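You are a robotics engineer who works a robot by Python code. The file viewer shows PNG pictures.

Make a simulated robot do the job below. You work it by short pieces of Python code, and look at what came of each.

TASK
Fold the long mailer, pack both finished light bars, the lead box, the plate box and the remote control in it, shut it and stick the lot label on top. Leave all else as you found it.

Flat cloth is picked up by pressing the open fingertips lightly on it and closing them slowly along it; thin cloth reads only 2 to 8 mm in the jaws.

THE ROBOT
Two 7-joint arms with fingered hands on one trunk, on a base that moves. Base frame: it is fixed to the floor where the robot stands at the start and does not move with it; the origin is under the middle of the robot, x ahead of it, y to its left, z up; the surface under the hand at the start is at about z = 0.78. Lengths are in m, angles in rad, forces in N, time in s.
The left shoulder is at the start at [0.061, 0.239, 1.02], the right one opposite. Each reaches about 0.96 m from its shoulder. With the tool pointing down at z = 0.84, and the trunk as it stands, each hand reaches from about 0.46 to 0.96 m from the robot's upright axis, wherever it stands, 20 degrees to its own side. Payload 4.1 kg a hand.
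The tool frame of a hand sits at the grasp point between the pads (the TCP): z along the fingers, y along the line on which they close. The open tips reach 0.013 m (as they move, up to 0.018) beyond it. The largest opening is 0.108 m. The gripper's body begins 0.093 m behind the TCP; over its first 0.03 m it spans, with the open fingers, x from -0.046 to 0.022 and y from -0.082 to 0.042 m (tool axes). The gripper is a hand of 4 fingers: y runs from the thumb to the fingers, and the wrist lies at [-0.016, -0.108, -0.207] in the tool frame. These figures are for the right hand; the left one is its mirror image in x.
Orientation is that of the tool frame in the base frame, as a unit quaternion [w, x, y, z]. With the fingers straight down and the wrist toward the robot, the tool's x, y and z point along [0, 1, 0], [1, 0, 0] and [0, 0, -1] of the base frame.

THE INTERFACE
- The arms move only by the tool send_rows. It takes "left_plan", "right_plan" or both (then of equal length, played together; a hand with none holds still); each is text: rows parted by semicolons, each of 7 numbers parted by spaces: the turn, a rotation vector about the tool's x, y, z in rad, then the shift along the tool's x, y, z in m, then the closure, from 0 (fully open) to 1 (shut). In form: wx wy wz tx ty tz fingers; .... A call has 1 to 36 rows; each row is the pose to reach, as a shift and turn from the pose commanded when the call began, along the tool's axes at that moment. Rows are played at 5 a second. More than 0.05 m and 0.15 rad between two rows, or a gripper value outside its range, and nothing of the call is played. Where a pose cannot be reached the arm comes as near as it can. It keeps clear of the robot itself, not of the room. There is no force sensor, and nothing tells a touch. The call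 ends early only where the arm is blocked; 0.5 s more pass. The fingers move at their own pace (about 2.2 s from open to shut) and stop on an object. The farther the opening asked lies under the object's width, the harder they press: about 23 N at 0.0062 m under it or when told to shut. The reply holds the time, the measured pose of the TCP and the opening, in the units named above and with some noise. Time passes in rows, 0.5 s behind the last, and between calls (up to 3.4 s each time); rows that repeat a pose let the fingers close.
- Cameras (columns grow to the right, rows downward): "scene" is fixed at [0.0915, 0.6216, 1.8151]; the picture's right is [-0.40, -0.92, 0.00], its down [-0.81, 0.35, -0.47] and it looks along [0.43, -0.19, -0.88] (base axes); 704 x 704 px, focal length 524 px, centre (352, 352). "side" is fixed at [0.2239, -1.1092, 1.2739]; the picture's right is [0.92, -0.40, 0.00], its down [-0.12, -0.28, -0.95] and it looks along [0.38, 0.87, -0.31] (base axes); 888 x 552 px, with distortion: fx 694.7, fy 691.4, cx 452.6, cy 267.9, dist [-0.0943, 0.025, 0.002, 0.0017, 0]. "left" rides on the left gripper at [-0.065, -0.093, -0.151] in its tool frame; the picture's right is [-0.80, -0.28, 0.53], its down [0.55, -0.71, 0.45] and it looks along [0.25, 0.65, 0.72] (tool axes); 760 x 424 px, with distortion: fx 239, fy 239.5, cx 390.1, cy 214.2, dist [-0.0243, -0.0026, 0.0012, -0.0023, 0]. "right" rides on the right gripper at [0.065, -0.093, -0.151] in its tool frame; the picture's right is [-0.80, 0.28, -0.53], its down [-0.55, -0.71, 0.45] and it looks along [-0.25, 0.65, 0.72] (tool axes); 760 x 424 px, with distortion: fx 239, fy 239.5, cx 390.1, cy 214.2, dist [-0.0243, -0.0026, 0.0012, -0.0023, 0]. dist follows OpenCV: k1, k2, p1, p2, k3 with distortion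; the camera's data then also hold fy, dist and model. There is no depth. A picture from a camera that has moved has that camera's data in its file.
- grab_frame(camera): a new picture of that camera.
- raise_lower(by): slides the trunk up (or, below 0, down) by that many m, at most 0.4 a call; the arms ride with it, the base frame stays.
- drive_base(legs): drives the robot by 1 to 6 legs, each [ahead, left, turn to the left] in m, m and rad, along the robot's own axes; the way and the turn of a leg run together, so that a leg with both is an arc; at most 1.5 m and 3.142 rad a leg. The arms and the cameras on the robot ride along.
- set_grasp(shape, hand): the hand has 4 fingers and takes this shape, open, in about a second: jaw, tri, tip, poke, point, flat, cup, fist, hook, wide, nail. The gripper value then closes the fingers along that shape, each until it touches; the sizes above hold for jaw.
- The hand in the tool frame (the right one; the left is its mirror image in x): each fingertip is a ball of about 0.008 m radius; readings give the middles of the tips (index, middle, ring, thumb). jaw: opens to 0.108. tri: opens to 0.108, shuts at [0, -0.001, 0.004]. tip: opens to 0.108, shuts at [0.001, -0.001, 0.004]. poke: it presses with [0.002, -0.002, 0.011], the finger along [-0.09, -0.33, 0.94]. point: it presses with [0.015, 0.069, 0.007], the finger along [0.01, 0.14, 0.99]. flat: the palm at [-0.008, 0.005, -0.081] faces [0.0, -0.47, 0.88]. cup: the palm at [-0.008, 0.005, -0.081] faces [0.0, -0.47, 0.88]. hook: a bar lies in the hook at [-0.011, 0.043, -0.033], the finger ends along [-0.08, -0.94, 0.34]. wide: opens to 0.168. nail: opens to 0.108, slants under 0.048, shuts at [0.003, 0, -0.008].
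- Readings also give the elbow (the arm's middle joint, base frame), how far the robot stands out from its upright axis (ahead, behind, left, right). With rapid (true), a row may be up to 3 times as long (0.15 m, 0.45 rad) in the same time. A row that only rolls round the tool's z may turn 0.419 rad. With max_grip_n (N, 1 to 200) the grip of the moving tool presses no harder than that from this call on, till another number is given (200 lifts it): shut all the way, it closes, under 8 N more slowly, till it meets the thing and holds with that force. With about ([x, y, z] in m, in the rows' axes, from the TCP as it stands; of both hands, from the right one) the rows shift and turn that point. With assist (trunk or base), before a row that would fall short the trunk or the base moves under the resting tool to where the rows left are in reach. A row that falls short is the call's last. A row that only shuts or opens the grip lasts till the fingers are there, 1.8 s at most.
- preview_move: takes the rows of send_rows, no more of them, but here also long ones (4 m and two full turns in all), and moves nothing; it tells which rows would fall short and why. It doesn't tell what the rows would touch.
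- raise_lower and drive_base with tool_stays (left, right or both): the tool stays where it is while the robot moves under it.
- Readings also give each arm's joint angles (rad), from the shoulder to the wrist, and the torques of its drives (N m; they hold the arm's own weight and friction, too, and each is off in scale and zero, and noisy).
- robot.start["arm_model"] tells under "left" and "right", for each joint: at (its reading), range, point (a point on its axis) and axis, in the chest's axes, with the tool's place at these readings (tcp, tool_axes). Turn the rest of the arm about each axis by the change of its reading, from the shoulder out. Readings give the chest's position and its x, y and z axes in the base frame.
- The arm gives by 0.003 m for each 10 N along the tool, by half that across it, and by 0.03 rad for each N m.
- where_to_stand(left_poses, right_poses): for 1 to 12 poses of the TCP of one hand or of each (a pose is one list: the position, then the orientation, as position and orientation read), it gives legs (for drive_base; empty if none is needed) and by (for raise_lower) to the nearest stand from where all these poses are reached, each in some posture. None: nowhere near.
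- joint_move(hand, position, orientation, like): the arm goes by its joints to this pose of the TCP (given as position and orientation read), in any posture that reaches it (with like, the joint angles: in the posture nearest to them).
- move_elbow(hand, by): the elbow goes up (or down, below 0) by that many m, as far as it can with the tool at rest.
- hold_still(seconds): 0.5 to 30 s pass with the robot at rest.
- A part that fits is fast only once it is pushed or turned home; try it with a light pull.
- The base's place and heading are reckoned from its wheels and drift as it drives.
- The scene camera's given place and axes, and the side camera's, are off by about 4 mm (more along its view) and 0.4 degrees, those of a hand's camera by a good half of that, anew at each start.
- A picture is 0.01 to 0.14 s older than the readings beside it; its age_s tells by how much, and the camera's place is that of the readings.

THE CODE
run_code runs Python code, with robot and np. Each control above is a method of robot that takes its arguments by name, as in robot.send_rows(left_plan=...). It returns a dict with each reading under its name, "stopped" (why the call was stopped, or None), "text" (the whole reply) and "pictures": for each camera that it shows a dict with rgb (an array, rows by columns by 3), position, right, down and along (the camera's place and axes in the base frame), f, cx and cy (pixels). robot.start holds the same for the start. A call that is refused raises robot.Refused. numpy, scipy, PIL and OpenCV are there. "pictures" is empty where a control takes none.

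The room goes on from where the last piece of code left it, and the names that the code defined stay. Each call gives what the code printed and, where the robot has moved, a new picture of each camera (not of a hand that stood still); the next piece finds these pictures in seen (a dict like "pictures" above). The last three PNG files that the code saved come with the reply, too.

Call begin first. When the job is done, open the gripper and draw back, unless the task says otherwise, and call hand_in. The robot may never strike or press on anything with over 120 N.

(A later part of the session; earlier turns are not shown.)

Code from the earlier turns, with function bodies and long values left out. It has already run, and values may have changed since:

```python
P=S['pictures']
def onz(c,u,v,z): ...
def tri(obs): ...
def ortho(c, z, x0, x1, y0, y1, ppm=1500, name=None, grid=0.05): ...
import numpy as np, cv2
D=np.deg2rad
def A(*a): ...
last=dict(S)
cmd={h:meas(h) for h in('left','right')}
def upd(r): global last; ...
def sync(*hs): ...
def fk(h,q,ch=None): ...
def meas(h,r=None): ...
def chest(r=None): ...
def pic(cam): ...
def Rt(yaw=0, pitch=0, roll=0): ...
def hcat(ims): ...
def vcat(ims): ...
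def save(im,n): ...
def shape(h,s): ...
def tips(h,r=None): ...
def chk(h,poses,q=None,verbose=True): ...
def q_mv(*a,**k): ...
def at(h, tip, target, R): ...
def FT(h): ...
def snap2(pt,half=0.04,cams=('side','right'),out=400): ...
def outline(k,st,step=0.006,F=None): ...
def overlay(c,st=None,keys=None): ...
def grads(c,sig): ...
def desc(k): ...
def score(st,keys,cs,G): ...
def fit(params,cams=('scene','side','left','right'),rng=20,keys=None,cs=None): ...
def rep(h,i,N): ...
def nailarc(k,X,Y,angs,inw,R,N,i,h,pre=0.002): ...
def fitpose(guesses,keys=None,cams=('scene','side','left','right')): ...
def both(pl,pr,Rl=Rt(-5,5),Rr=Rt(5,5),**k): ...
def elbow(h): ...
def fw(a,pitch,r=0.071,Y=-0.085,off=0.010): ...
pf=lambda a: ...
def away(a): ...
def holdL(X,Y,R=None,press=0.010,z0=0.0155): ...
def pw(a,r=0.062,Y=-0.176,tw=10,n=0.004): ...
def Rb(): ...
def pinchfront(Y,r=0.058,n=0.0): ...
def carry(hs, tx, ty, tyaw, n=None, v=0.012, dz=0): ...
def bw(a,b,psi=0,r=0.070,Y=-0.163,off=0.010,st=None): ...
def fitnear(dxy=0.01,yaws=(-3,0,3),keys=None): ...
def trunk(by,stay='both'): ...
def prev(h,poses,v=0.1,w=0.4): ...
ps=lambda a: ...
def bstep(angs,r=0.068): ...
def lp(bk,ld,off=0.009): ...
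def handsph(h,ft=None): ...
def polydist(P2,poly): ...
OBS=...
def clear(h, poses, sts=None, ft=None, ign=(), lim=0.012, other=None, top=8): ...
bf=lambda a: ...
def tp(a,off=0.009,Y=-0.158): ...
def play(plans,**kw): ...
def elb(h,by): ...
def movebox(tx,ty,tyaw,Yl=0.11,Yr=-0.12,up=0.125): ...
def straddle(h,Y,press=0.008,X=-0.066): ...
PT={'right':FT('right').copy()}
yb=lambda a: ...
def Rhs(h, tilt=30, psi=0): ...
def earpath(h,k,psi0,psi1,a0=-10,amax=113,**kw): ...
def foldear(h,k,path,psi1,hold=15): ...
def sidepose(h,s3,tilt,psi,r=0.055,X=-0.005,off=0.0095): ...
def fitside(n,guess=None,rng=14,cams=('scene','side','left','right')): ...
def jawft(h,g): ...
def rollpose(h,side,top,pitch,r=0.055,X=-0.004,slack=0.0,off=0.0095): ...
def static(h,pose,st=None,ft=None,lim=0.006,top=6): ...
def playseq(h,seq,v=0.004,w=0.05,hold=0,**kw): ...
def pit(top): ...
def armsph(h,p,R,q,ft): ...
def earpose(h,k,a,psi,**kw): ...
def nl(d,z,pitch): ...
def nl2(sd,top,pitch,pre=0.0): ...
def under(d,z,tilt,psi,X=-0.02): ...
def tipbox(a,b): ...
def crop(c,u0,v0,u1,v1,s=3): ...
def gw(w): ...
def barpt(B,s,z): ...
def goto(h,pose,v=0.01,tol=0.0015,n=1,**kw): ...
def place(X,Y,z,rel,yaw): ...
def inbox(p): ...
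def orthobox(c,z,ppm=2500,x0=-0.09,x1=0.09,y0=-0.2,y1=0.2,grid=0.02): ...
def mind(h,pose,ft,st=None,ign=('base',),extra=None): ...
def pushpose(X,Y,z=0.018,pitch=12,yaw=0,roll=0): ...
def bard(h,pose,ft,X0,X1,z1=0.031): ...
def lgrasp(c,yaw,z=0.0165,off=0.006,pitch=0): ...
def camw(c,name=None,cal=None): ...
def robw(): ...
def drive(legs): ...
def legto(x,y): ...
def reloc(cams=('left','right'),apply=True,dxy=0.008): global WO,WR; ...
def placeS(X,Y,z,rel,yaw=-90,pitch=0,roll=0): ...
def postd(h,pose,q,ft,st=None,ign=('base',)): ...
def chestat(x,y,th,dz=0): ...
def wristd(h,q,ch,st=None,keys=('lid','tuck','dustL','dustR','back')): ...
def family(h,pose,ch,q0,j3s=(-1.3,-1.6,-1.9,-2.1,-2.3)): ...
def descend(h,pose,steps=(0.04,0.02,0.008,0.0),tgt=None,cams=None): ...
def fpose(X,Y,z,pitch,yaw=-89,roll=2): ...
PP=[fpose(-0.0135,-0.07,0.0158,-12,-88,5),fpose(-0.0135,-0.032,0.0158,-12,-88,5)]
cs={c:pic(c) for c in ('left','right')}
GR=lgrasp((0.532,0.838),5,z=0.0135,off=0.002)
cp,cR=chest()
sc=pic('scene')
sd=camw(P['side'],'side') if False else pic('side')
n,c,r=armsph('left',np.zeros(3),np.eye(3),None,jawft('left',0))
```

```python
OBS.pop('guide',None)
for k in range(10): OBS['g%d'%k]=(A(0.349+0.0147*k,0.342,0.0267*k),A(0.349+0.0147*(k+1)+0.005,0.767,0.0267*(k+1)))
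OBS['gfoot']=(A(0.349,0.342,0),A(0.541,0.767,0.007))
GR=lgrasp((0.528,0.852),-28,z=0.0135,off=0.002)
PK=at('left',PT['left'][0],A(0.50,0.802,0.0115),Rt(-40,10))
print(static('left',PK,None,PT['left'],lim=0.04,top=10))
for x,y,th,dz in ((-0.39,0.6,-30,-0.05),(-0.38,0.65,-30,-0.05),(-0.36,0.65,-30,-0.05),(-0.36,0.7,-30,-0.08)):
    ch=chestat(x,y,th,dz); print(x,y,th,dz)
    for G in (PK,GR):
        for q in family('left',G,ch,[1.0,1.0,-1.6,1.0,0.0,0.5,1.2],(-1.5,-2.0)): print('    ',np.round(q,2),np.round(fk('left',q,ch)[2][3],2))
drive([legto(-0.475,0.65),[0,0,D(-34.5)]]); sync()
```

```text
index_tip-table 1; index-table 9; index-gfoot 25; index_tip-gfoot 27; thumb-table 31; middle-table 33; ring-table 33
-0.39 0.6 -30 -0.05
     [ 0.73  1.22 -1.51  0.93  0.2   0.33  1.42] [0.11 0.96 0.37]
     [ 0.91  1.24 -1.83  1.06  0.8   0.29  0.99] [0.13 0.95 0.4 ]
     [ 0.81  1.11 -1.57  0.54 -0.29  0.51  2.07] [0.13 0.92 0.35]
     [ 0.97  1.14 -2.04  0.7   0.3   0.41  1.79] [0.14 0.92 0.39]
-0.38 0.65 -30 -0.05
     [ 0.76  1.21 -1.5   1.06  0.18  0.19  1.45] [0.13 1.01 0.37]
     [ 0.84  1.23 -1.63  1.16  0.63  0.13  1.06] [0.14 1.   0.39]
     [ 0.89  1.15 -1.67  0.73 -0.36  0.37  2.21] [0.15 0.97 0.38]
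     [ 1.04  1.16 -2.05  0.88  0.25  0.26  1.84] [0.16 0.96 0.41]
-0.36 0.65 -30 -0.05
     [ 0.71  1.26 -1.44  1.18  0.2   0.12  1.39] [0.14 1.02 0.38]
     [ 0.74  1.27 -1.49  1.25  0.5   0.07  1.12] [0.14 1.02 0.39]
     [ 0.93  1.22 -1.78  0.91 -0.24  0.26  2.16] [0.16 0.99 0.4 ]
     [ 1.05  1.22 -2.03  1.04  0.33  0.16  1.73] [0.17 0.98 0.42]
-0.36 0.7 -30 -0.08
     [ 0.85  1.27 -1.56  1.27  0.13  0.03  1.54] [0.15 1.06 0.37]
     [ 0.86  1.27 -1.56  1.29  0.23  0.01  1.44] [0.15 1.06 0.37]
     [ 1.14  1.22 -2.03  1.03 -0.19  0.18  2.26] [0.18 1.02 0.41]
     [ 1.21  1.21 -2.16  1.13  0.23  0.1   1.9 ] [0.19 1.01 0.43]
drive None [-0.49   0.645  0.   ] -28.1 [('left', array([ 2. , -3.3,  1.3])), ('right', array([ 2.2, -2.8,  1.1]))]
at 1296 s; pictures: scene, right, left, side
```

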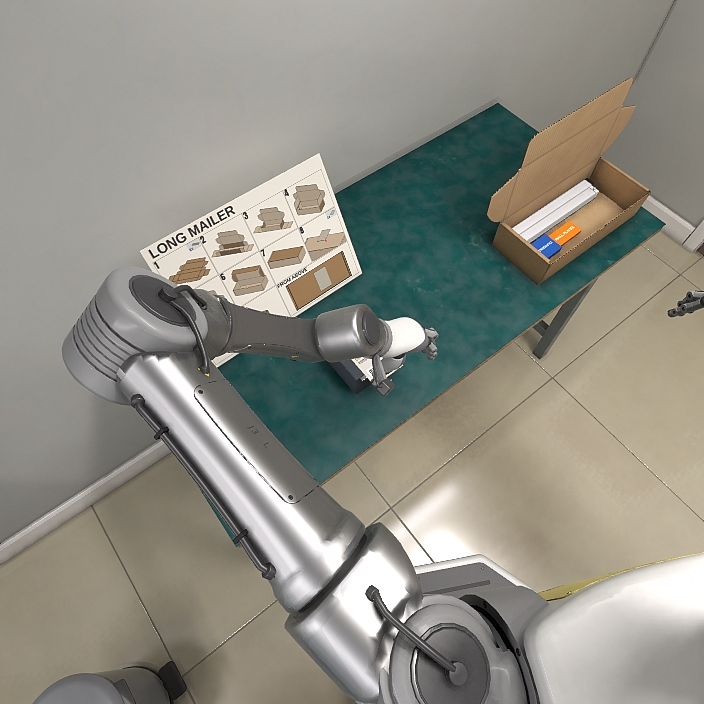

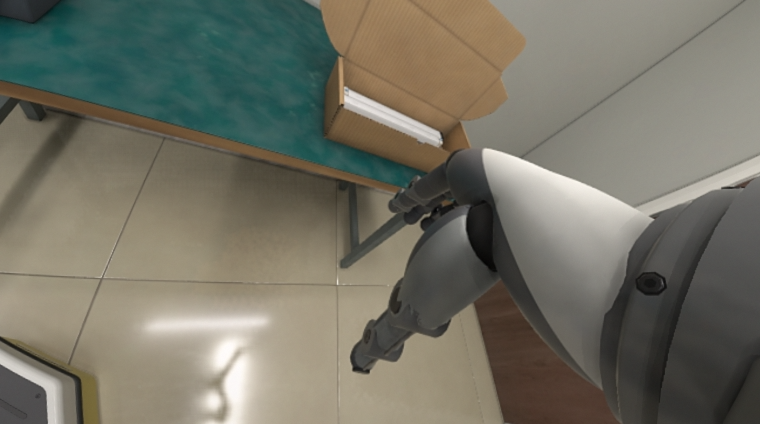

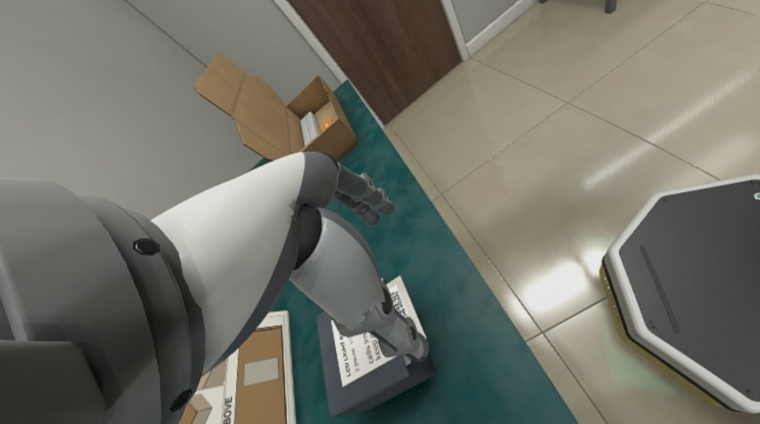

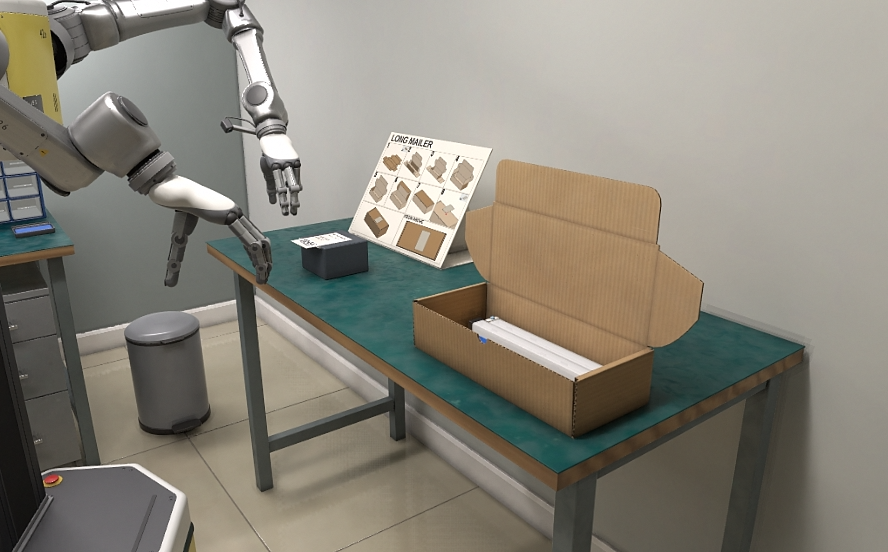

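```python
print(chest()[0],cp,meas('left')[0])
w=[(A(0.17,0.7,0.17),Rt(-55,0)),(A(0.2,0.92,0.15),Rt(-30,0))]
clear('left',w,ft=FT('left'),lim=0.04); chk('left',w)
q_mv(left=w,v=0.03); print(last['left_joint angles'])
drive([legto(-0.38,0.61)]); sync()
trunk(float(np.clip(0.44-chest()[0][2],-0.1,0.1)))
v1=(A(0.43,0.90,0.10),Rt(-25,0))
clear('left',[v1],ft=FT('left'),lim=0.04)
q_mv(left=v1,v=0.02,hold=2); print(last['left_joint angles'],robw())
c1=pic('left')
save(hcat([ortho(c,0.010,0.44,0.64,0.72,0.94,3000,grid=0.02) for c in (c1,sc)]),'a.png')
```

```text
[-0.4846  0.6444  0.5072] [-0.4628 -0.0674  0.5086] [0.043  0.4948 0.1713]
left margin 0.12 | clear
left ok, least margin 0.19 end [ 0.61  1.8  -1.49  1.9   0.11 -0.14  1.62] elbow [-0.1   1.13  0.58]
[0.967, 1.799, -1.869, 1.792, -0.478, -0.031, 2.22]
drive None [-0.38  0.61  0.  ] -28.0 [('left', array([ 1.1, -2.9,  1.1])), ('right', array([-2.6,  2.1, -0.1]))]
trunk None [-0.3765  0.6102  0.4422] [-0.724, 0.216]
left margin 0.08 | clear
[1.208, 1.627, -2.047, 1.405, -0.354, 0.169, 2.269] (array([-0.3797,  0.6104,  0.    ]), np.float64(-0.48953095987346473))
at 1308 s; pictures: scene, right, left, side, a.png
```

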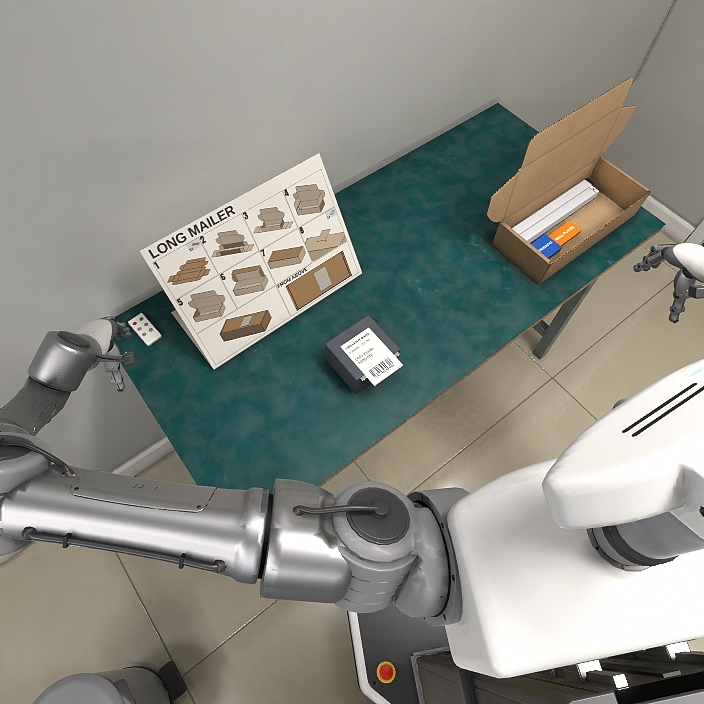

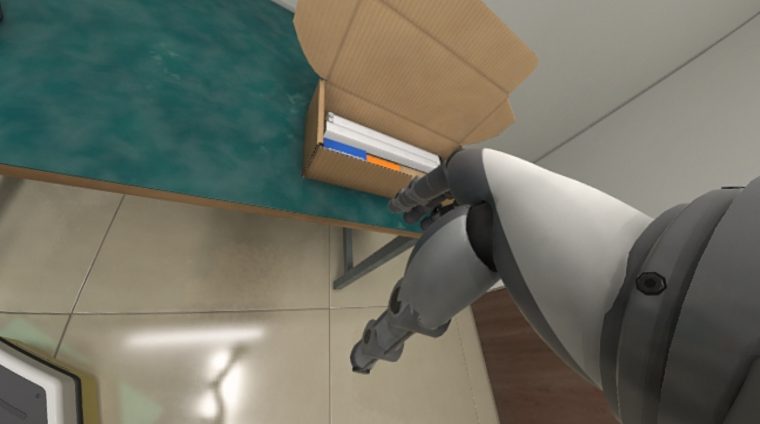

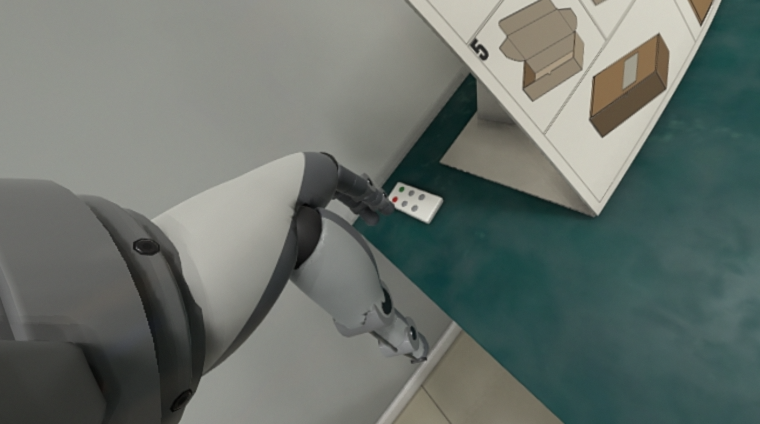

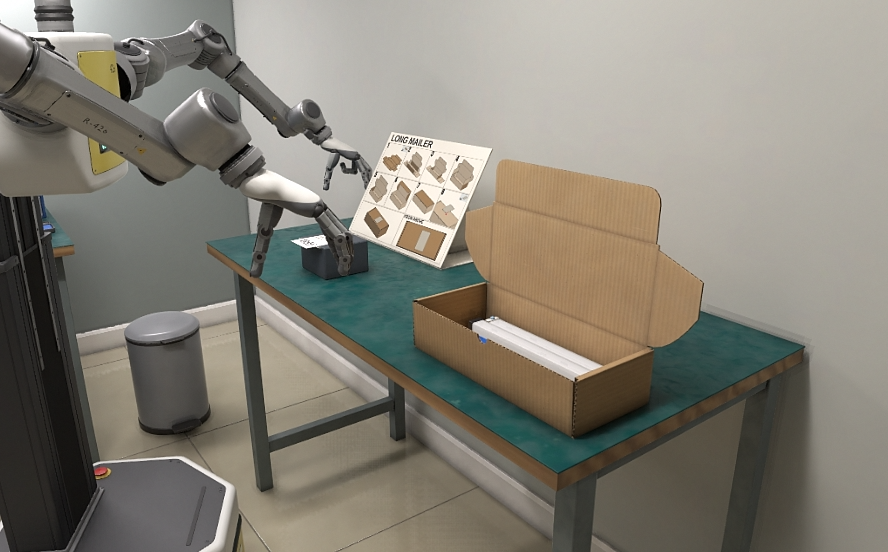

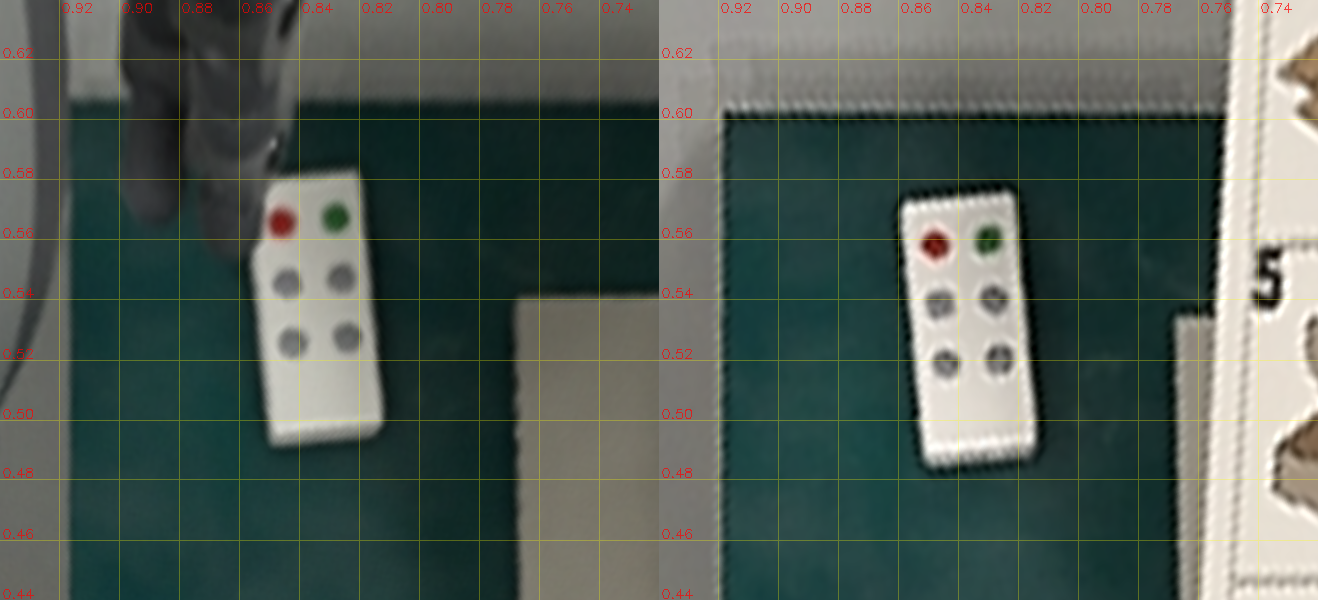

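```python
shape('left','poke')
def pk(x,y,z=0.0112,yaw=-42,pitch=14): return at('left',PT['left'][0],A(x,y,z),Rt(yaw,pitch))
w=[pk(0.49,0.83,0.07),pk(0.508,0.797,0.04),pk(0.508,0.797)]
clear('left',w+[pk(0.499,0.839)],ft=PT['left'],lim=0.04,ign=('table',))
q_mv(left=w[0],v=0.012,w=0.06)
goto('left',w[1],v=0.006); print(last['left_joint angles'],tips('left')[0])
S=snap2(A(0.53,0.83,0.01),0.08,('left','scene'),450)
q_mv(left=(cmd['left'][0]+[0,0,-0.0288],None),v=0.004,hold=2); print(tips('left')[0],FT('left')[0])
S+=snap2(A(0.53,0.83,0.01),0.08,('left','scene'),450)
save(hcat(S),'a.png')
```

```text
left poke None [[-0.0026, 0.0031, 0.0045], [0.01, -0.0047, -0.0475], [0.0266, -0.0085, -0.0545], [-0.0058, -0.0002, -0.0426]] 0.0
left margin 0.58 | index-gfoot 21@2; index_tip-gfoot 22@2; palm-g6 39@1
left err mm [ 0.6  1.1 -0.6] ang 0.006
[0.691, 1.271, -1.307, 1.044, -0.072, 0.316, 1.581] [0.5077 0.7981 0.0381]
[0.5089 0.7979 0.0095] [-0.0033 -0.0005  0.0036]
at 1317 s; pictures: scene, left, side, a.png
```

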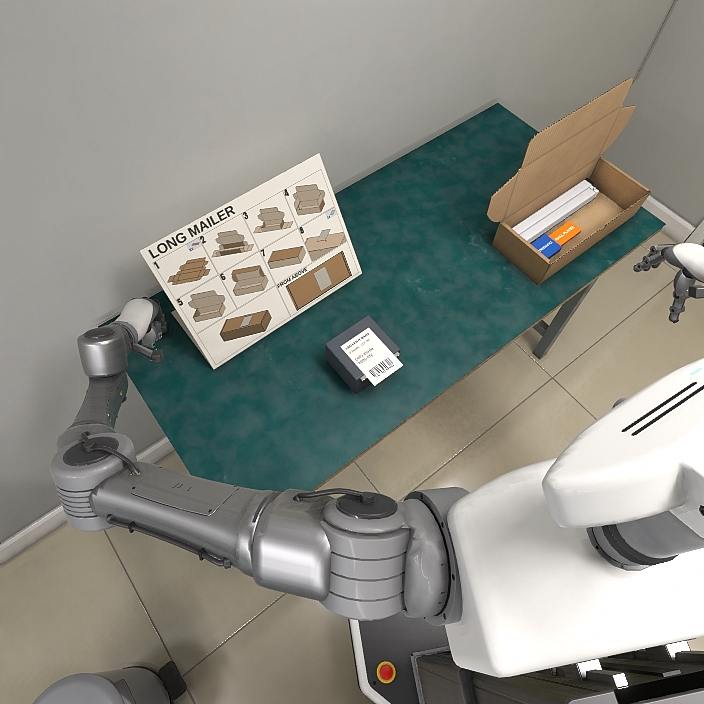

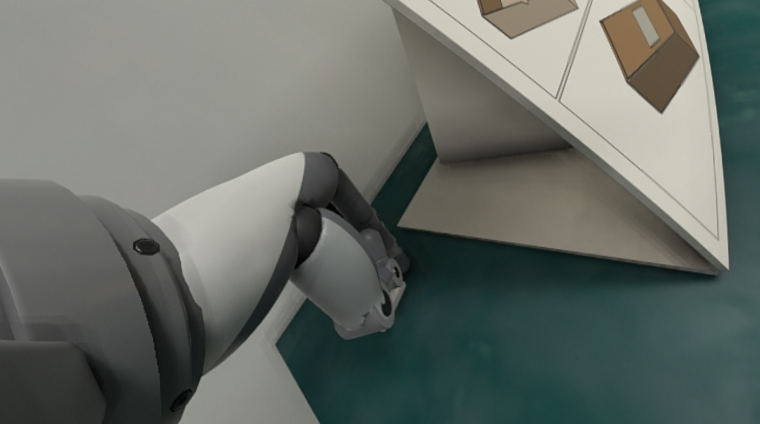

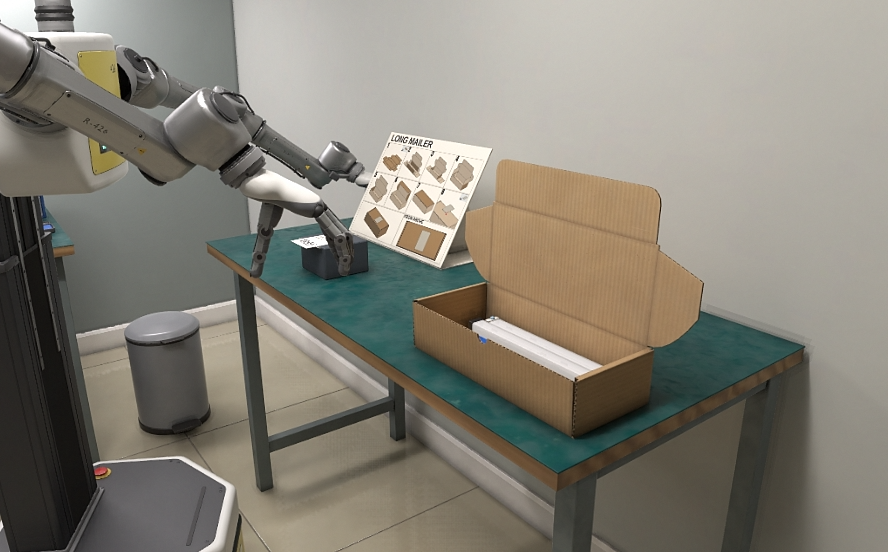

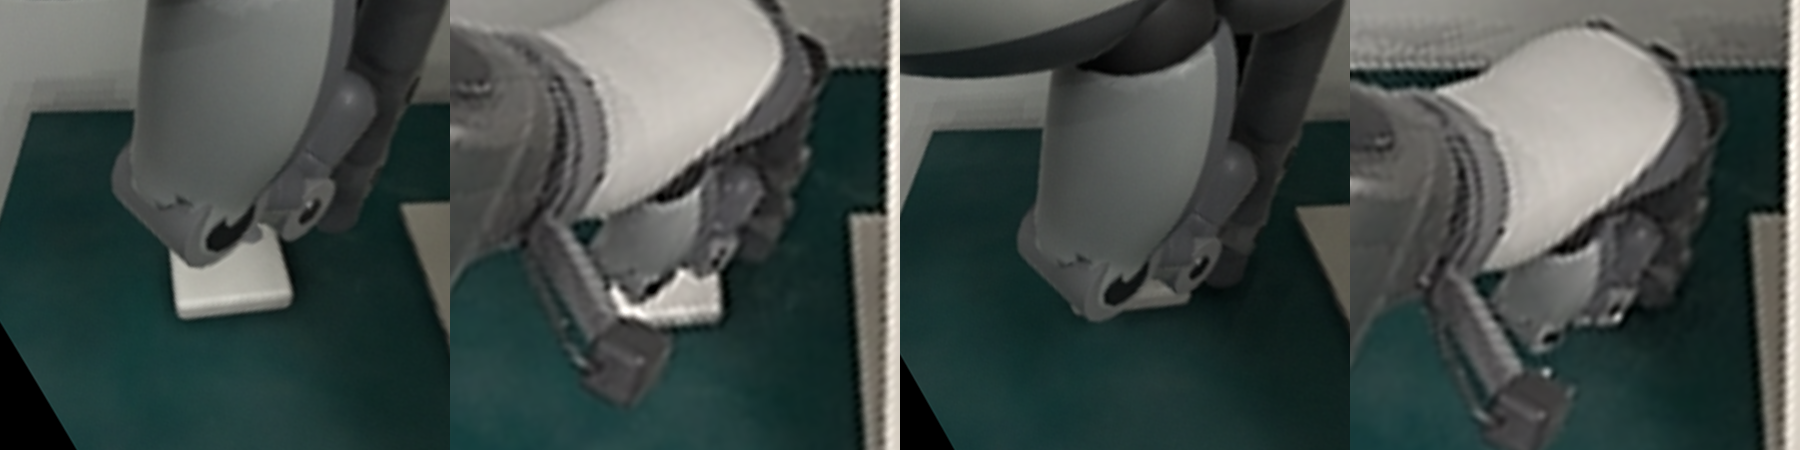

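```python
p0=cmd['left'][0].copy()
q_mv(left=[(p0+[0.001,0.008,0.001],None),(p0+[-0.003,0.024,0.001],None),(p0+[-0.005,0.04,0.001],None)],v=0.003,hold=1); print(tips('left')[0],FT('left')[0])
q_mv(left=(cmd['left'][0]+[-0.002,-0.005,0.03],None),v=0.008)
q_mv(left=(A(0.45,0.915,0.09),Rt(-25,0)),v=0.015,w=0.06,hold=2)
shape('left','tri')
c1=pic('left')
save(hcat([ortho(c,0.010,0.44,0.64,0.72,0.94,3000,grid=0.02) for c in (c1,pic('scene'))]),'a.png')
```

```text
[0.5019 0.8369 0.0117] [-0.0033 -0.0005  0.0036]
left tri None [[-0.0062, 0.0564, 0.0056], [0.0096, 0.0574, 0.0049], [0.0274, -0.0073, -0.0595], [0.0071, -0.0593, 0.0037]] 0.1035
at 1324 s; pictures: scene, left, side, a.png
```

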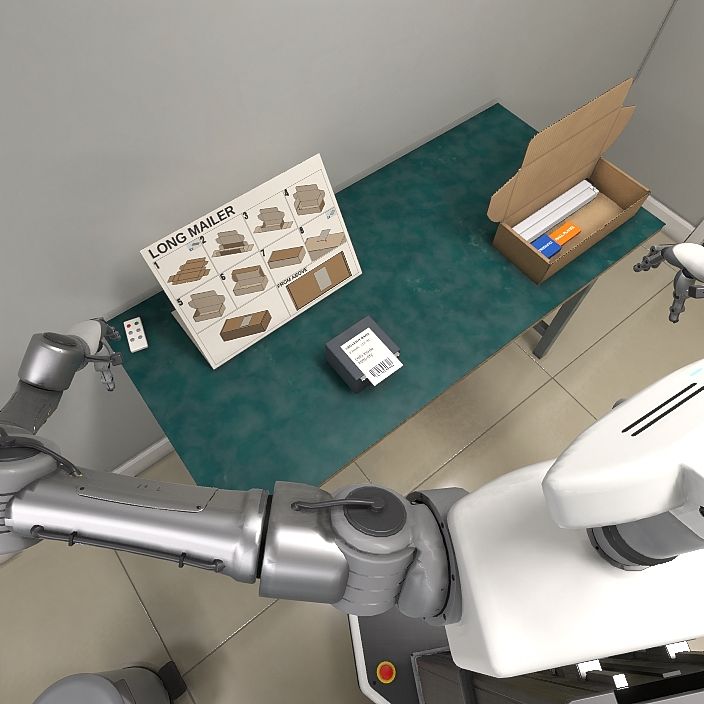

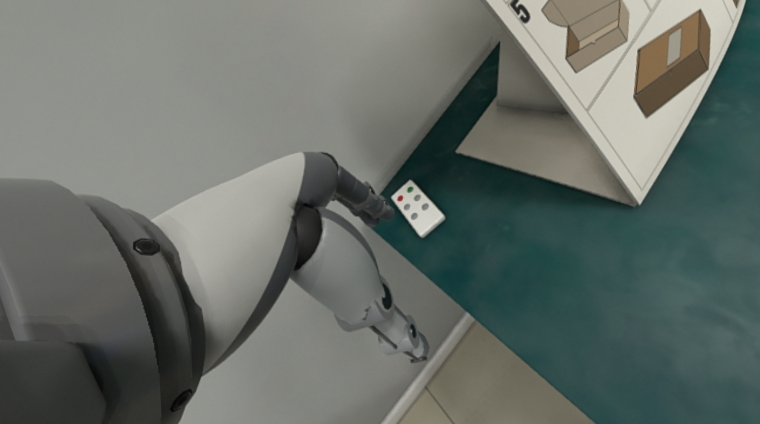

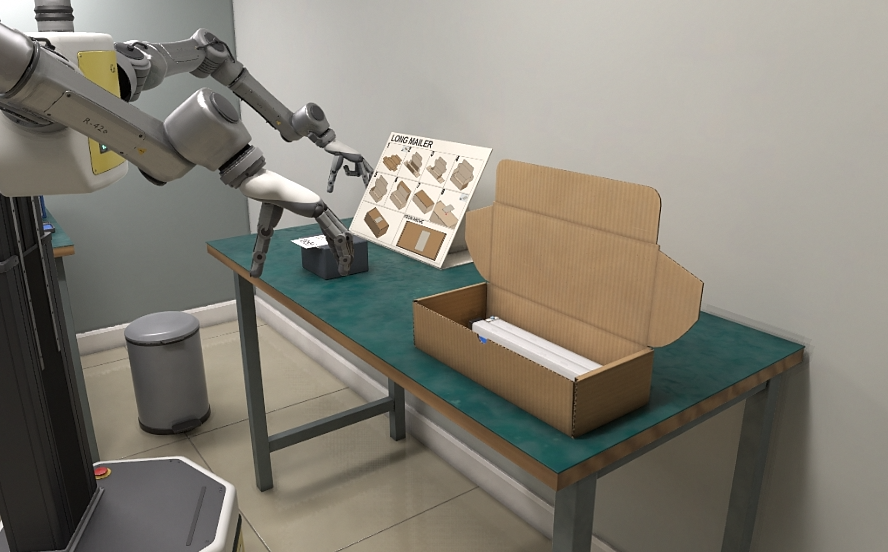

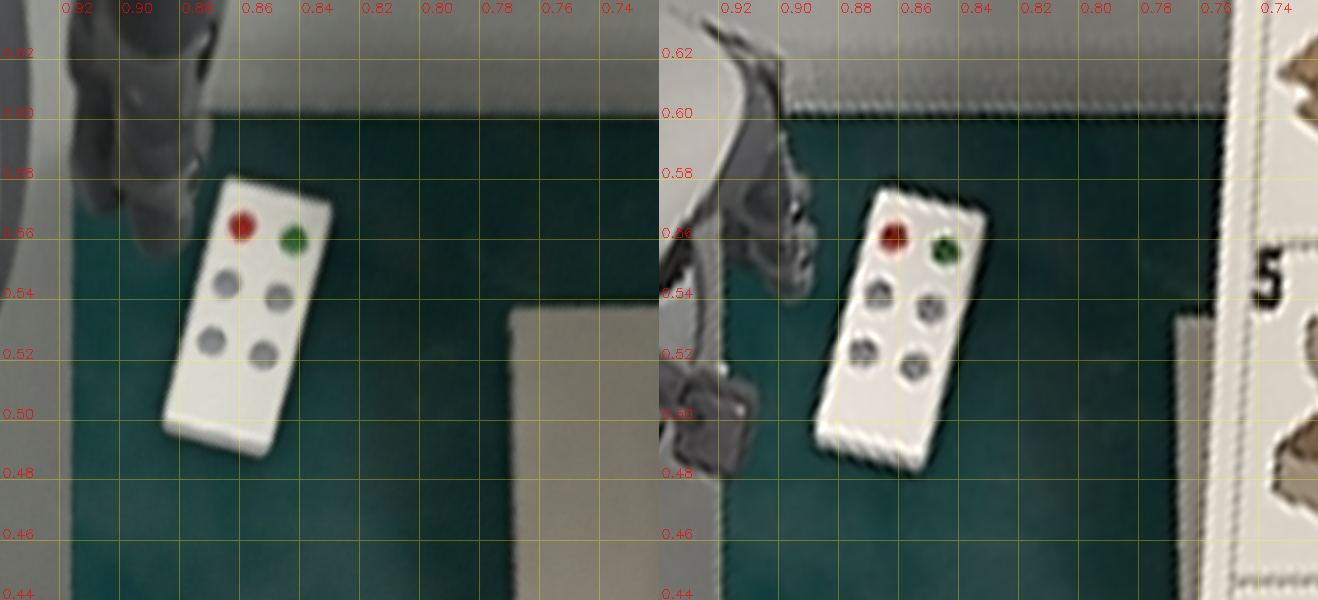

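```python
for uv in ((473,320),(398,423)): print('floor line',onz(c1,*uv,-0.778))
for uv in ((466,313),(381,423)): print('skirting top',onz(c1,*uv,-0.70))
GR=lgrasp((0.5363,0.857),-14.8,z=0.0138,off=0.002)
g0=0.07; ft=jawft('left',g0); ft[2]=FT('left')[2]
print(static('left',GR,None,ft,lim=0.05,top=12))
clear('left',[(GR[0]+[-0.01,0,0.05],GR[1]),GR],ft=ft,lim=0.05,ign=('table',))
```

```text
floor line [ 0.6138  0.9894 -0.778 ]
floor line [ 0.6073  1.4743 -0.778 ]
skirting top [ 0.6261  0.98   -0.7   ]
skirting top [ 0.6323  1.4867 -0.7   ]
index_tip-table -0; middle_tip-table -0; thumb_tip-table 1; index-table 8; middle-table 8; middle-wall 16; middle_tip-wall 18; index-wall 19; thumb-table 20; index_tip-wall 23; cam-g5 28; cam-g6 29
left margin 0.39 | middle-wall 16@1; wB-g9 17@1; wB-g8 17@1; middle_tip-wall 18@1; index-wall 19@1; index_tip-wall 23@1; cam-g5 28@1; wB-g7 29@1
at 1324 s; pictures: none, as the robot has not moved
```

```python
def obsd(h):
    n,c,r=armsph(h,*meas(h),np.array(last[h+'_joint angles']),FT(h)); best=[]
    for k,(lo,hi) in OBS.items():
        if k=='table': continue
        d=np.linalg.norm(np.maximum(0,np.maximum(lo-c,c-hi)),axis=1)-r; j=np.argmin(d); best.append((round(d[j]*1000),n[j]+'-'+k))
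    return sorted(best)[:3]
q_mv(left=(GR[0]+[-0.03,0.03,0.06],GR[1]),gl=g0,v=0.01,w=0.05,hold=1); print(obsd('left'),last['left_joint angles'])
q_mv(left=(GR[0]+[-0.005,0.005,0.04],GR[1]),v=0.006,hold=1); print(obsd('left'),last['left_joint angles'])
descend('left',GR,(0.025,0.012,0.004,0.0)); print(obsd('left'),np.round(tips('left'),4))
```

```text
[(48, 'middle-wall'), (70, 'wB-g9'), (78, 'cam-g7')] [1.234, 1.398, -2.152, 1.105, -0.251, 0.187, 2.44]
[(24, 'middle-wall'), (29, 'wB-g9'), (39, 'cam-g6')] [1.194, 1.283, -2.136, 0.969, -0.199, 0.216, 2.435]
left err mm [-1.1  1.   0.1] ang 0.004
0.012 err [-0.   1.5 -0.1] 0.003 [0.0216 0.0203 0.0858 0.0231]
0.004 err [-0.1  0.9 -0.5] 0.004 [0.013  0.0117 0.0774 0.0149]
0.0 err [-0.7 -0.2  1.1] 0.006 [0.0109 0.0113 0.075  0.0122]
[(15, 'wB-g8'), (16, 'middle-wall'), (16, 'wB-g9')] [[0.5886 0.831  0.0109]
 [0.5937 0.85   0.0113]
 [0.5335 0.8827 0.075 ]
 [0.4813 0.8758 0.0122]]
at 1332 s; pictures: scene, left, side, a.png
```

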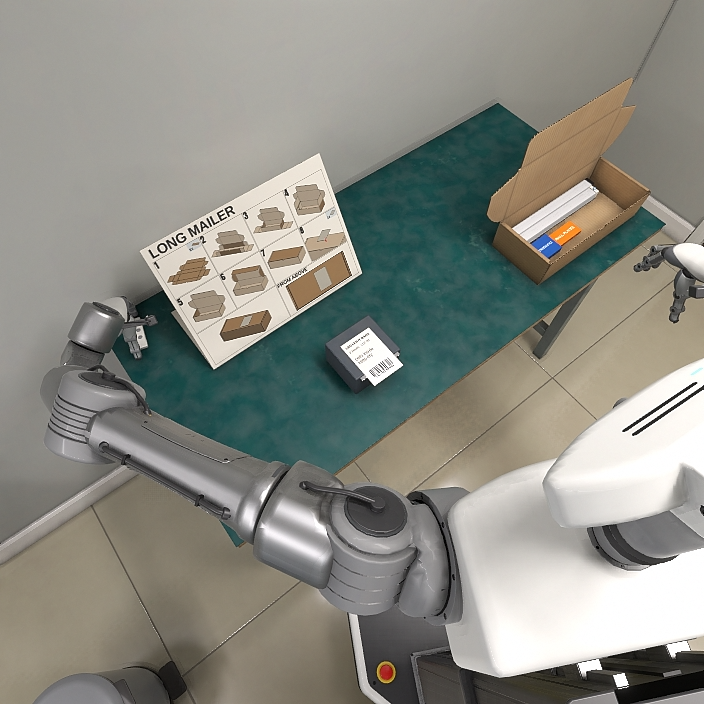

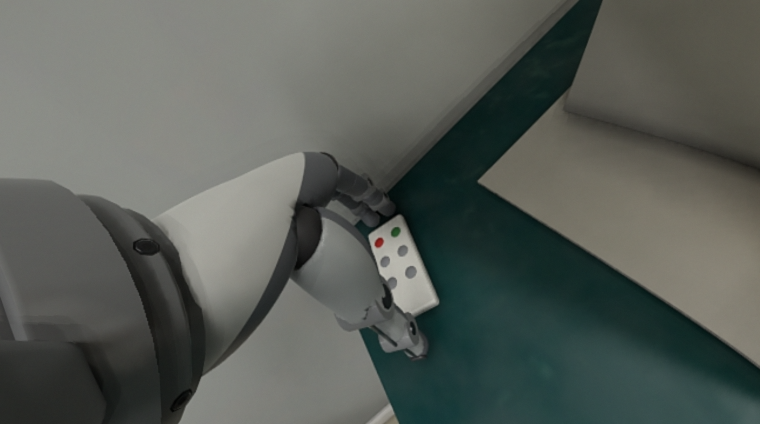

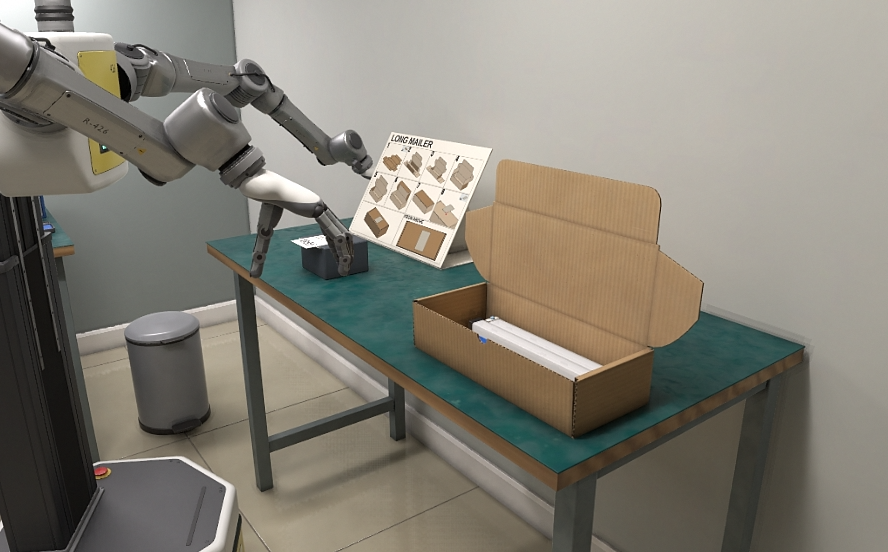

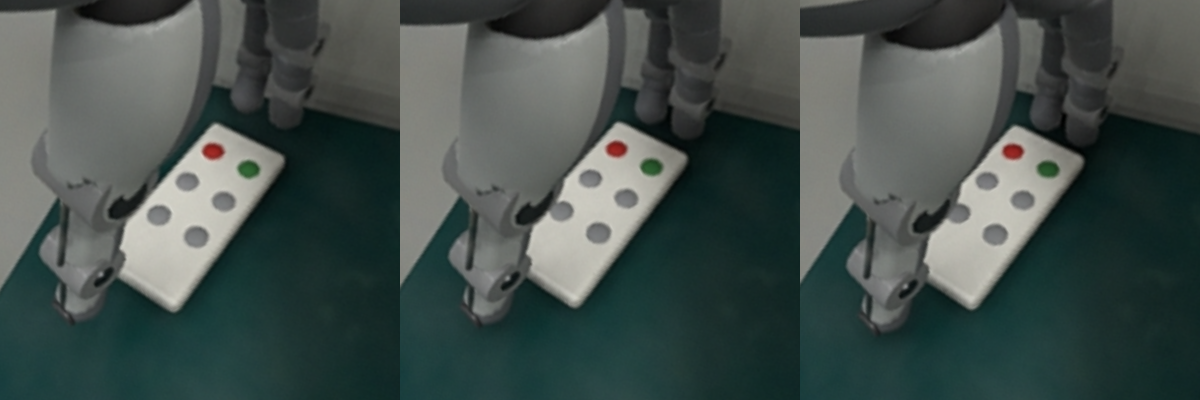

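```python
q_mv(left=(cmd['left'][0]+[0,0,-0.001],Rt(-14.8,0.8)),hold=1); print(np.round(tips('left')[:,2],4))
q_mv(gl=1.0,hold=4,max_grip_n=6); print(last['left_finger_gap'],np.round(tips('left'),4))
pg,Rg=meas('left'); S=snap2(GR[0],0.07,('left',),450)
q_mv(left=(cmd['left'][0]+[0,0,0.012],None),v=0.003,hold=2); print(last['left_finger_gap'],np.round(tips('left'),4))
S+=snap2(GR[0],0.07,('left',),450)
upd(robot.hold_still(seconds=2)); print(last['left_finger_gap'])
S+=snap2(GR[0],0.07,('left','scene'),450); save(hcat(S),'a.png')
```

```text
[0.01   0.0105 0.0734 0.0101]
0.0857 [[0.5794 0.8357 0.0094]
 [0.5835 0.8532 0.0107]
 [0.5342 0.8844 0.0763]
 [0.4878 0.8745 0.0099]]
0.0841 [[0.5788 0.8351 0.0189]
 [0.5841 0.8529 0.0215]
 [0.5378 0.8831 0.0955]
 [0.4884 0.8742 0.0207]]
0.0844
at 1338 s; pictures: scene, left, side, a.png
```

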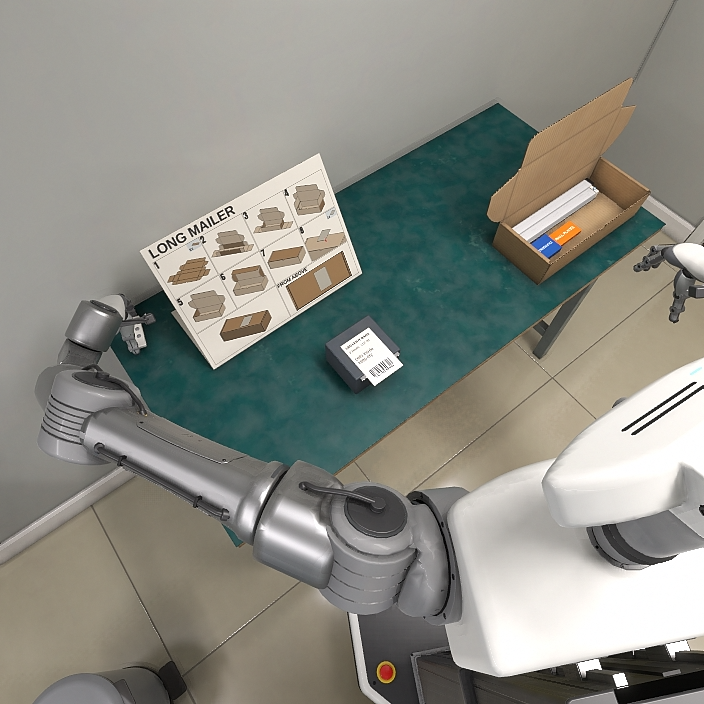

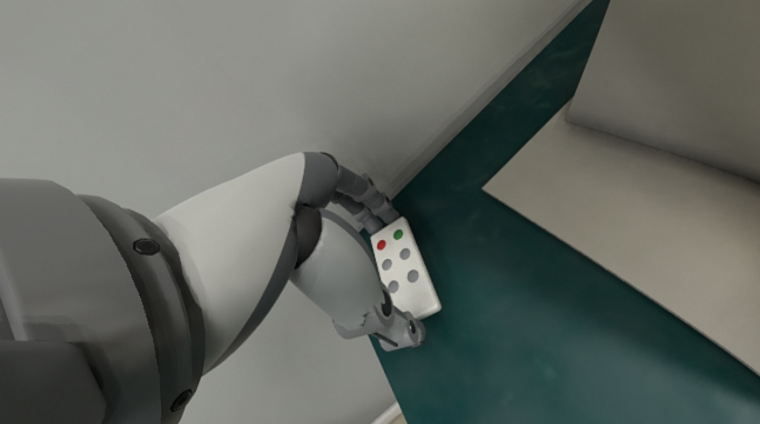

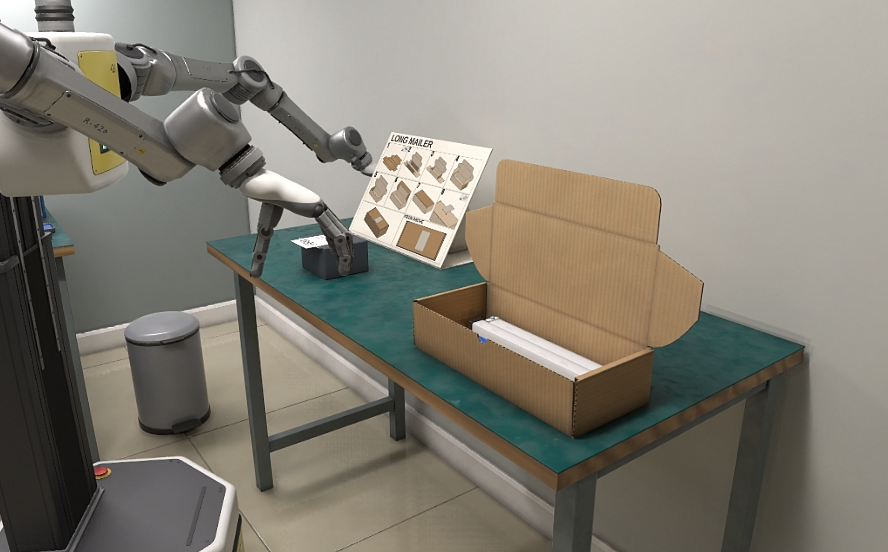

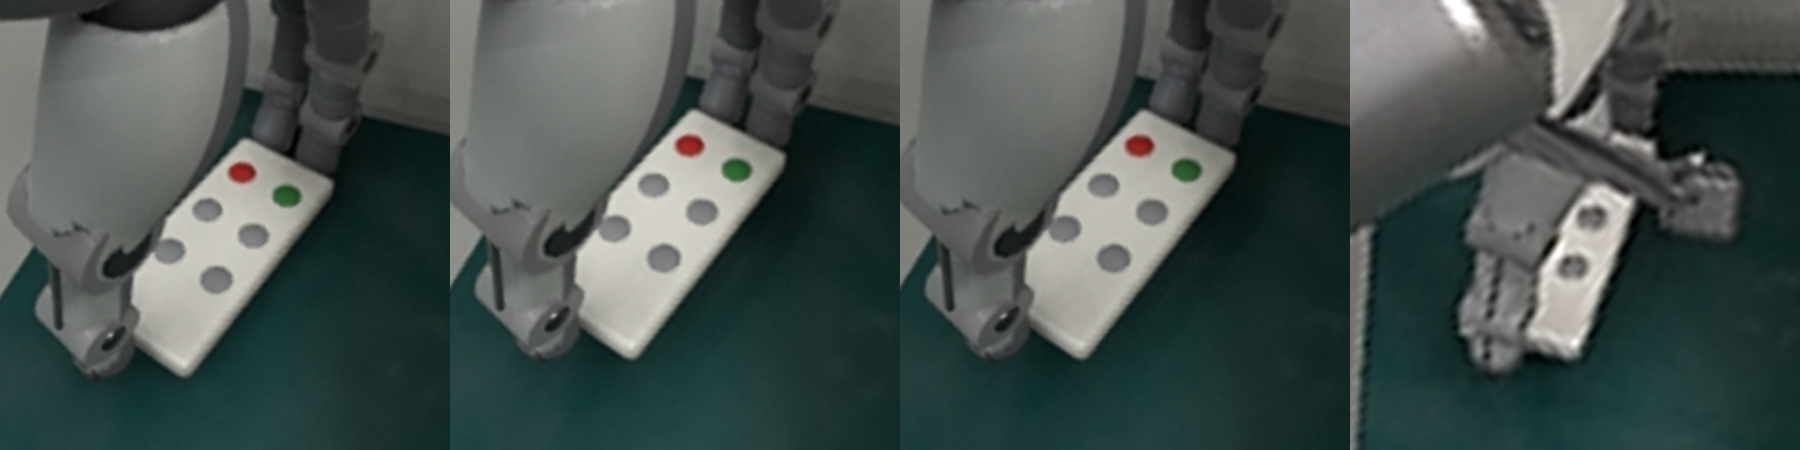

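```python
rel=Rg.T@(A(0.5352,0.858,0.0065)-pg); print(rel)
cA=pic('left')
w=[(A(0.48,0.875,0.032),Rt(-18,0.8)),(A(0.38,0.875,0.034),Rt(-25,0.8)),(A(0.26,0.84,0.036),Rt(-45,0.8))]
clear('left',w,ft=FT('left'),lim=0.04,ign=('table',))
q_mv(left=w[0],v=0.008,w=0.03,hold=1); print(obsd('left'))
q_mv(left=w[1:],v=0.012,w=0.05,hold=1); print(obsd('left'),last['left_joint angles'],last['left_finger_gap'])
upd(robot.hold_still(seconds=10)); print(last['left_finger_gap'],FT('left'))
cB=pic('left'); save(hcat([crop(c,350,200,460,360,4) for c in (cA,cB)]),'a.png')
```

```text
[ 0.0018 -0.0002  0.0073]
left margin 0.54 | wB-g9 30@0; wB-g8 31@0; middle-wall 34@0; index-wall 39@0; cam-g5 40@0
[(68, 'wB-g8'), (71, 'wB-g9'), (73, 'wB-g7')]
[(57, 'middle-g0'), (64, 'middle-g1'), (64, 'middle_tip-gfoot')] [0.328, 1.705, -1.229, 1.831, -0.562, -0.002, 2.026] 0.0827
0.0821 [[-0.0096  0.0473  0.0043]
 [ 0.0093  0.0478  0.0036]
 [ 0.027  -0.0038 -0.0709]
 [ 0.006  -0.0502  0.0033]]
at 1355 s; pictures: scene, left, side, a.png
```

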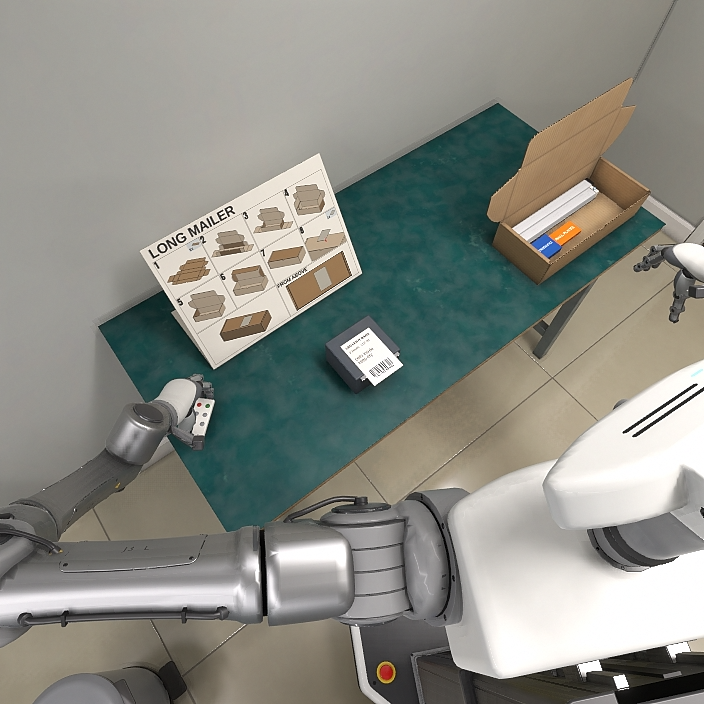

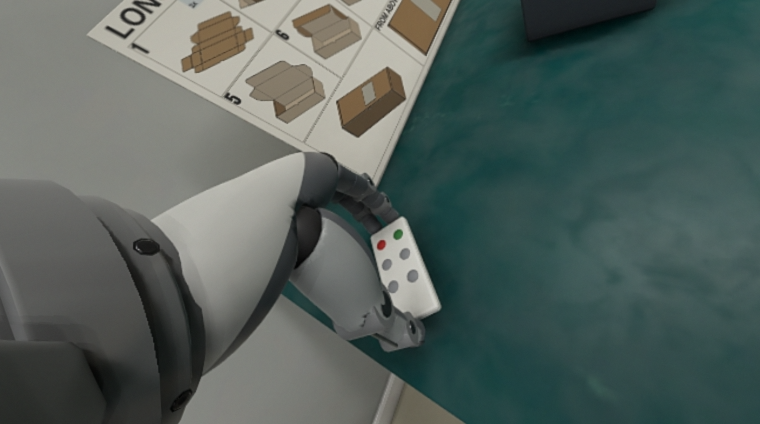

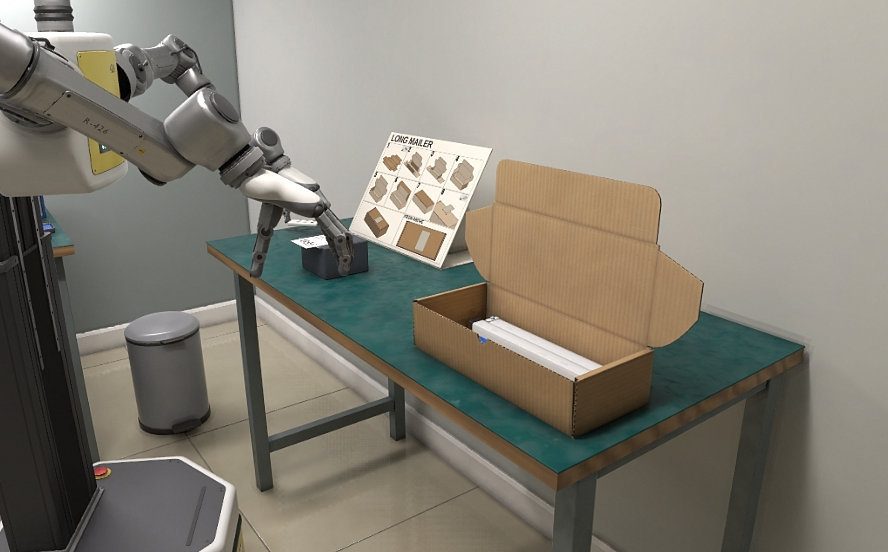

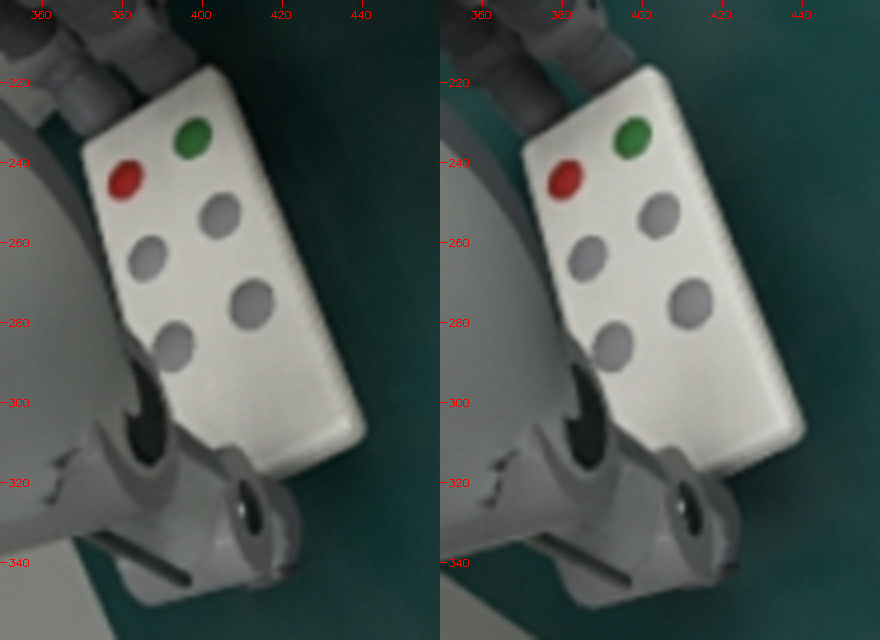

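```python
w=[(A(0.22,0.80,0.09),Rt(-55,0.8)),(A(0.2,0.68,0.14),Rt(-75,0.8)),(A(0.19,0.46,0.14),Rt(-92,0.8))]
clear('left',w,ft=FT('left'),lim=0.04,ign=('table',)); chk('left',w)
q_mv(left=w,v=0.015,w=0.05,hold=1); print(obsd('left'),last['left_joint angles'],last['left_finger_gap'])
drive([legto(-0.475,0.61),[0,0,D(32)]]); sync(); print(meas('left')[0],meas('right')[0],last['left_finger_gap'])
```

```text
left margin 0.29 | clear
left ok, least margin 0.37 end [ 1.51  1.1  -1.91  1.75 -1.05  0.34  2.54] elbow [0.18 0.86 0.51]
[(54, 'thumb_tip-disp'), (90, 'index_tip-label'), (156, 'wA-g8')] [1.288, 1.127, -1.536, 1.756, -1.36, 0.56, 2.758] 0.0802
drive None [-0.474  0.61   0.   ] 3.1 [('left', array([-2.8,  2.3, -1.4])), ('right', array([-0.1, -0.9, -0.7]))]
[0.089  0.7782 0.1386] [0.0415 0.2151 0.1919] 0.0816
at 1366 s; pictures: scene, right, left, side
```

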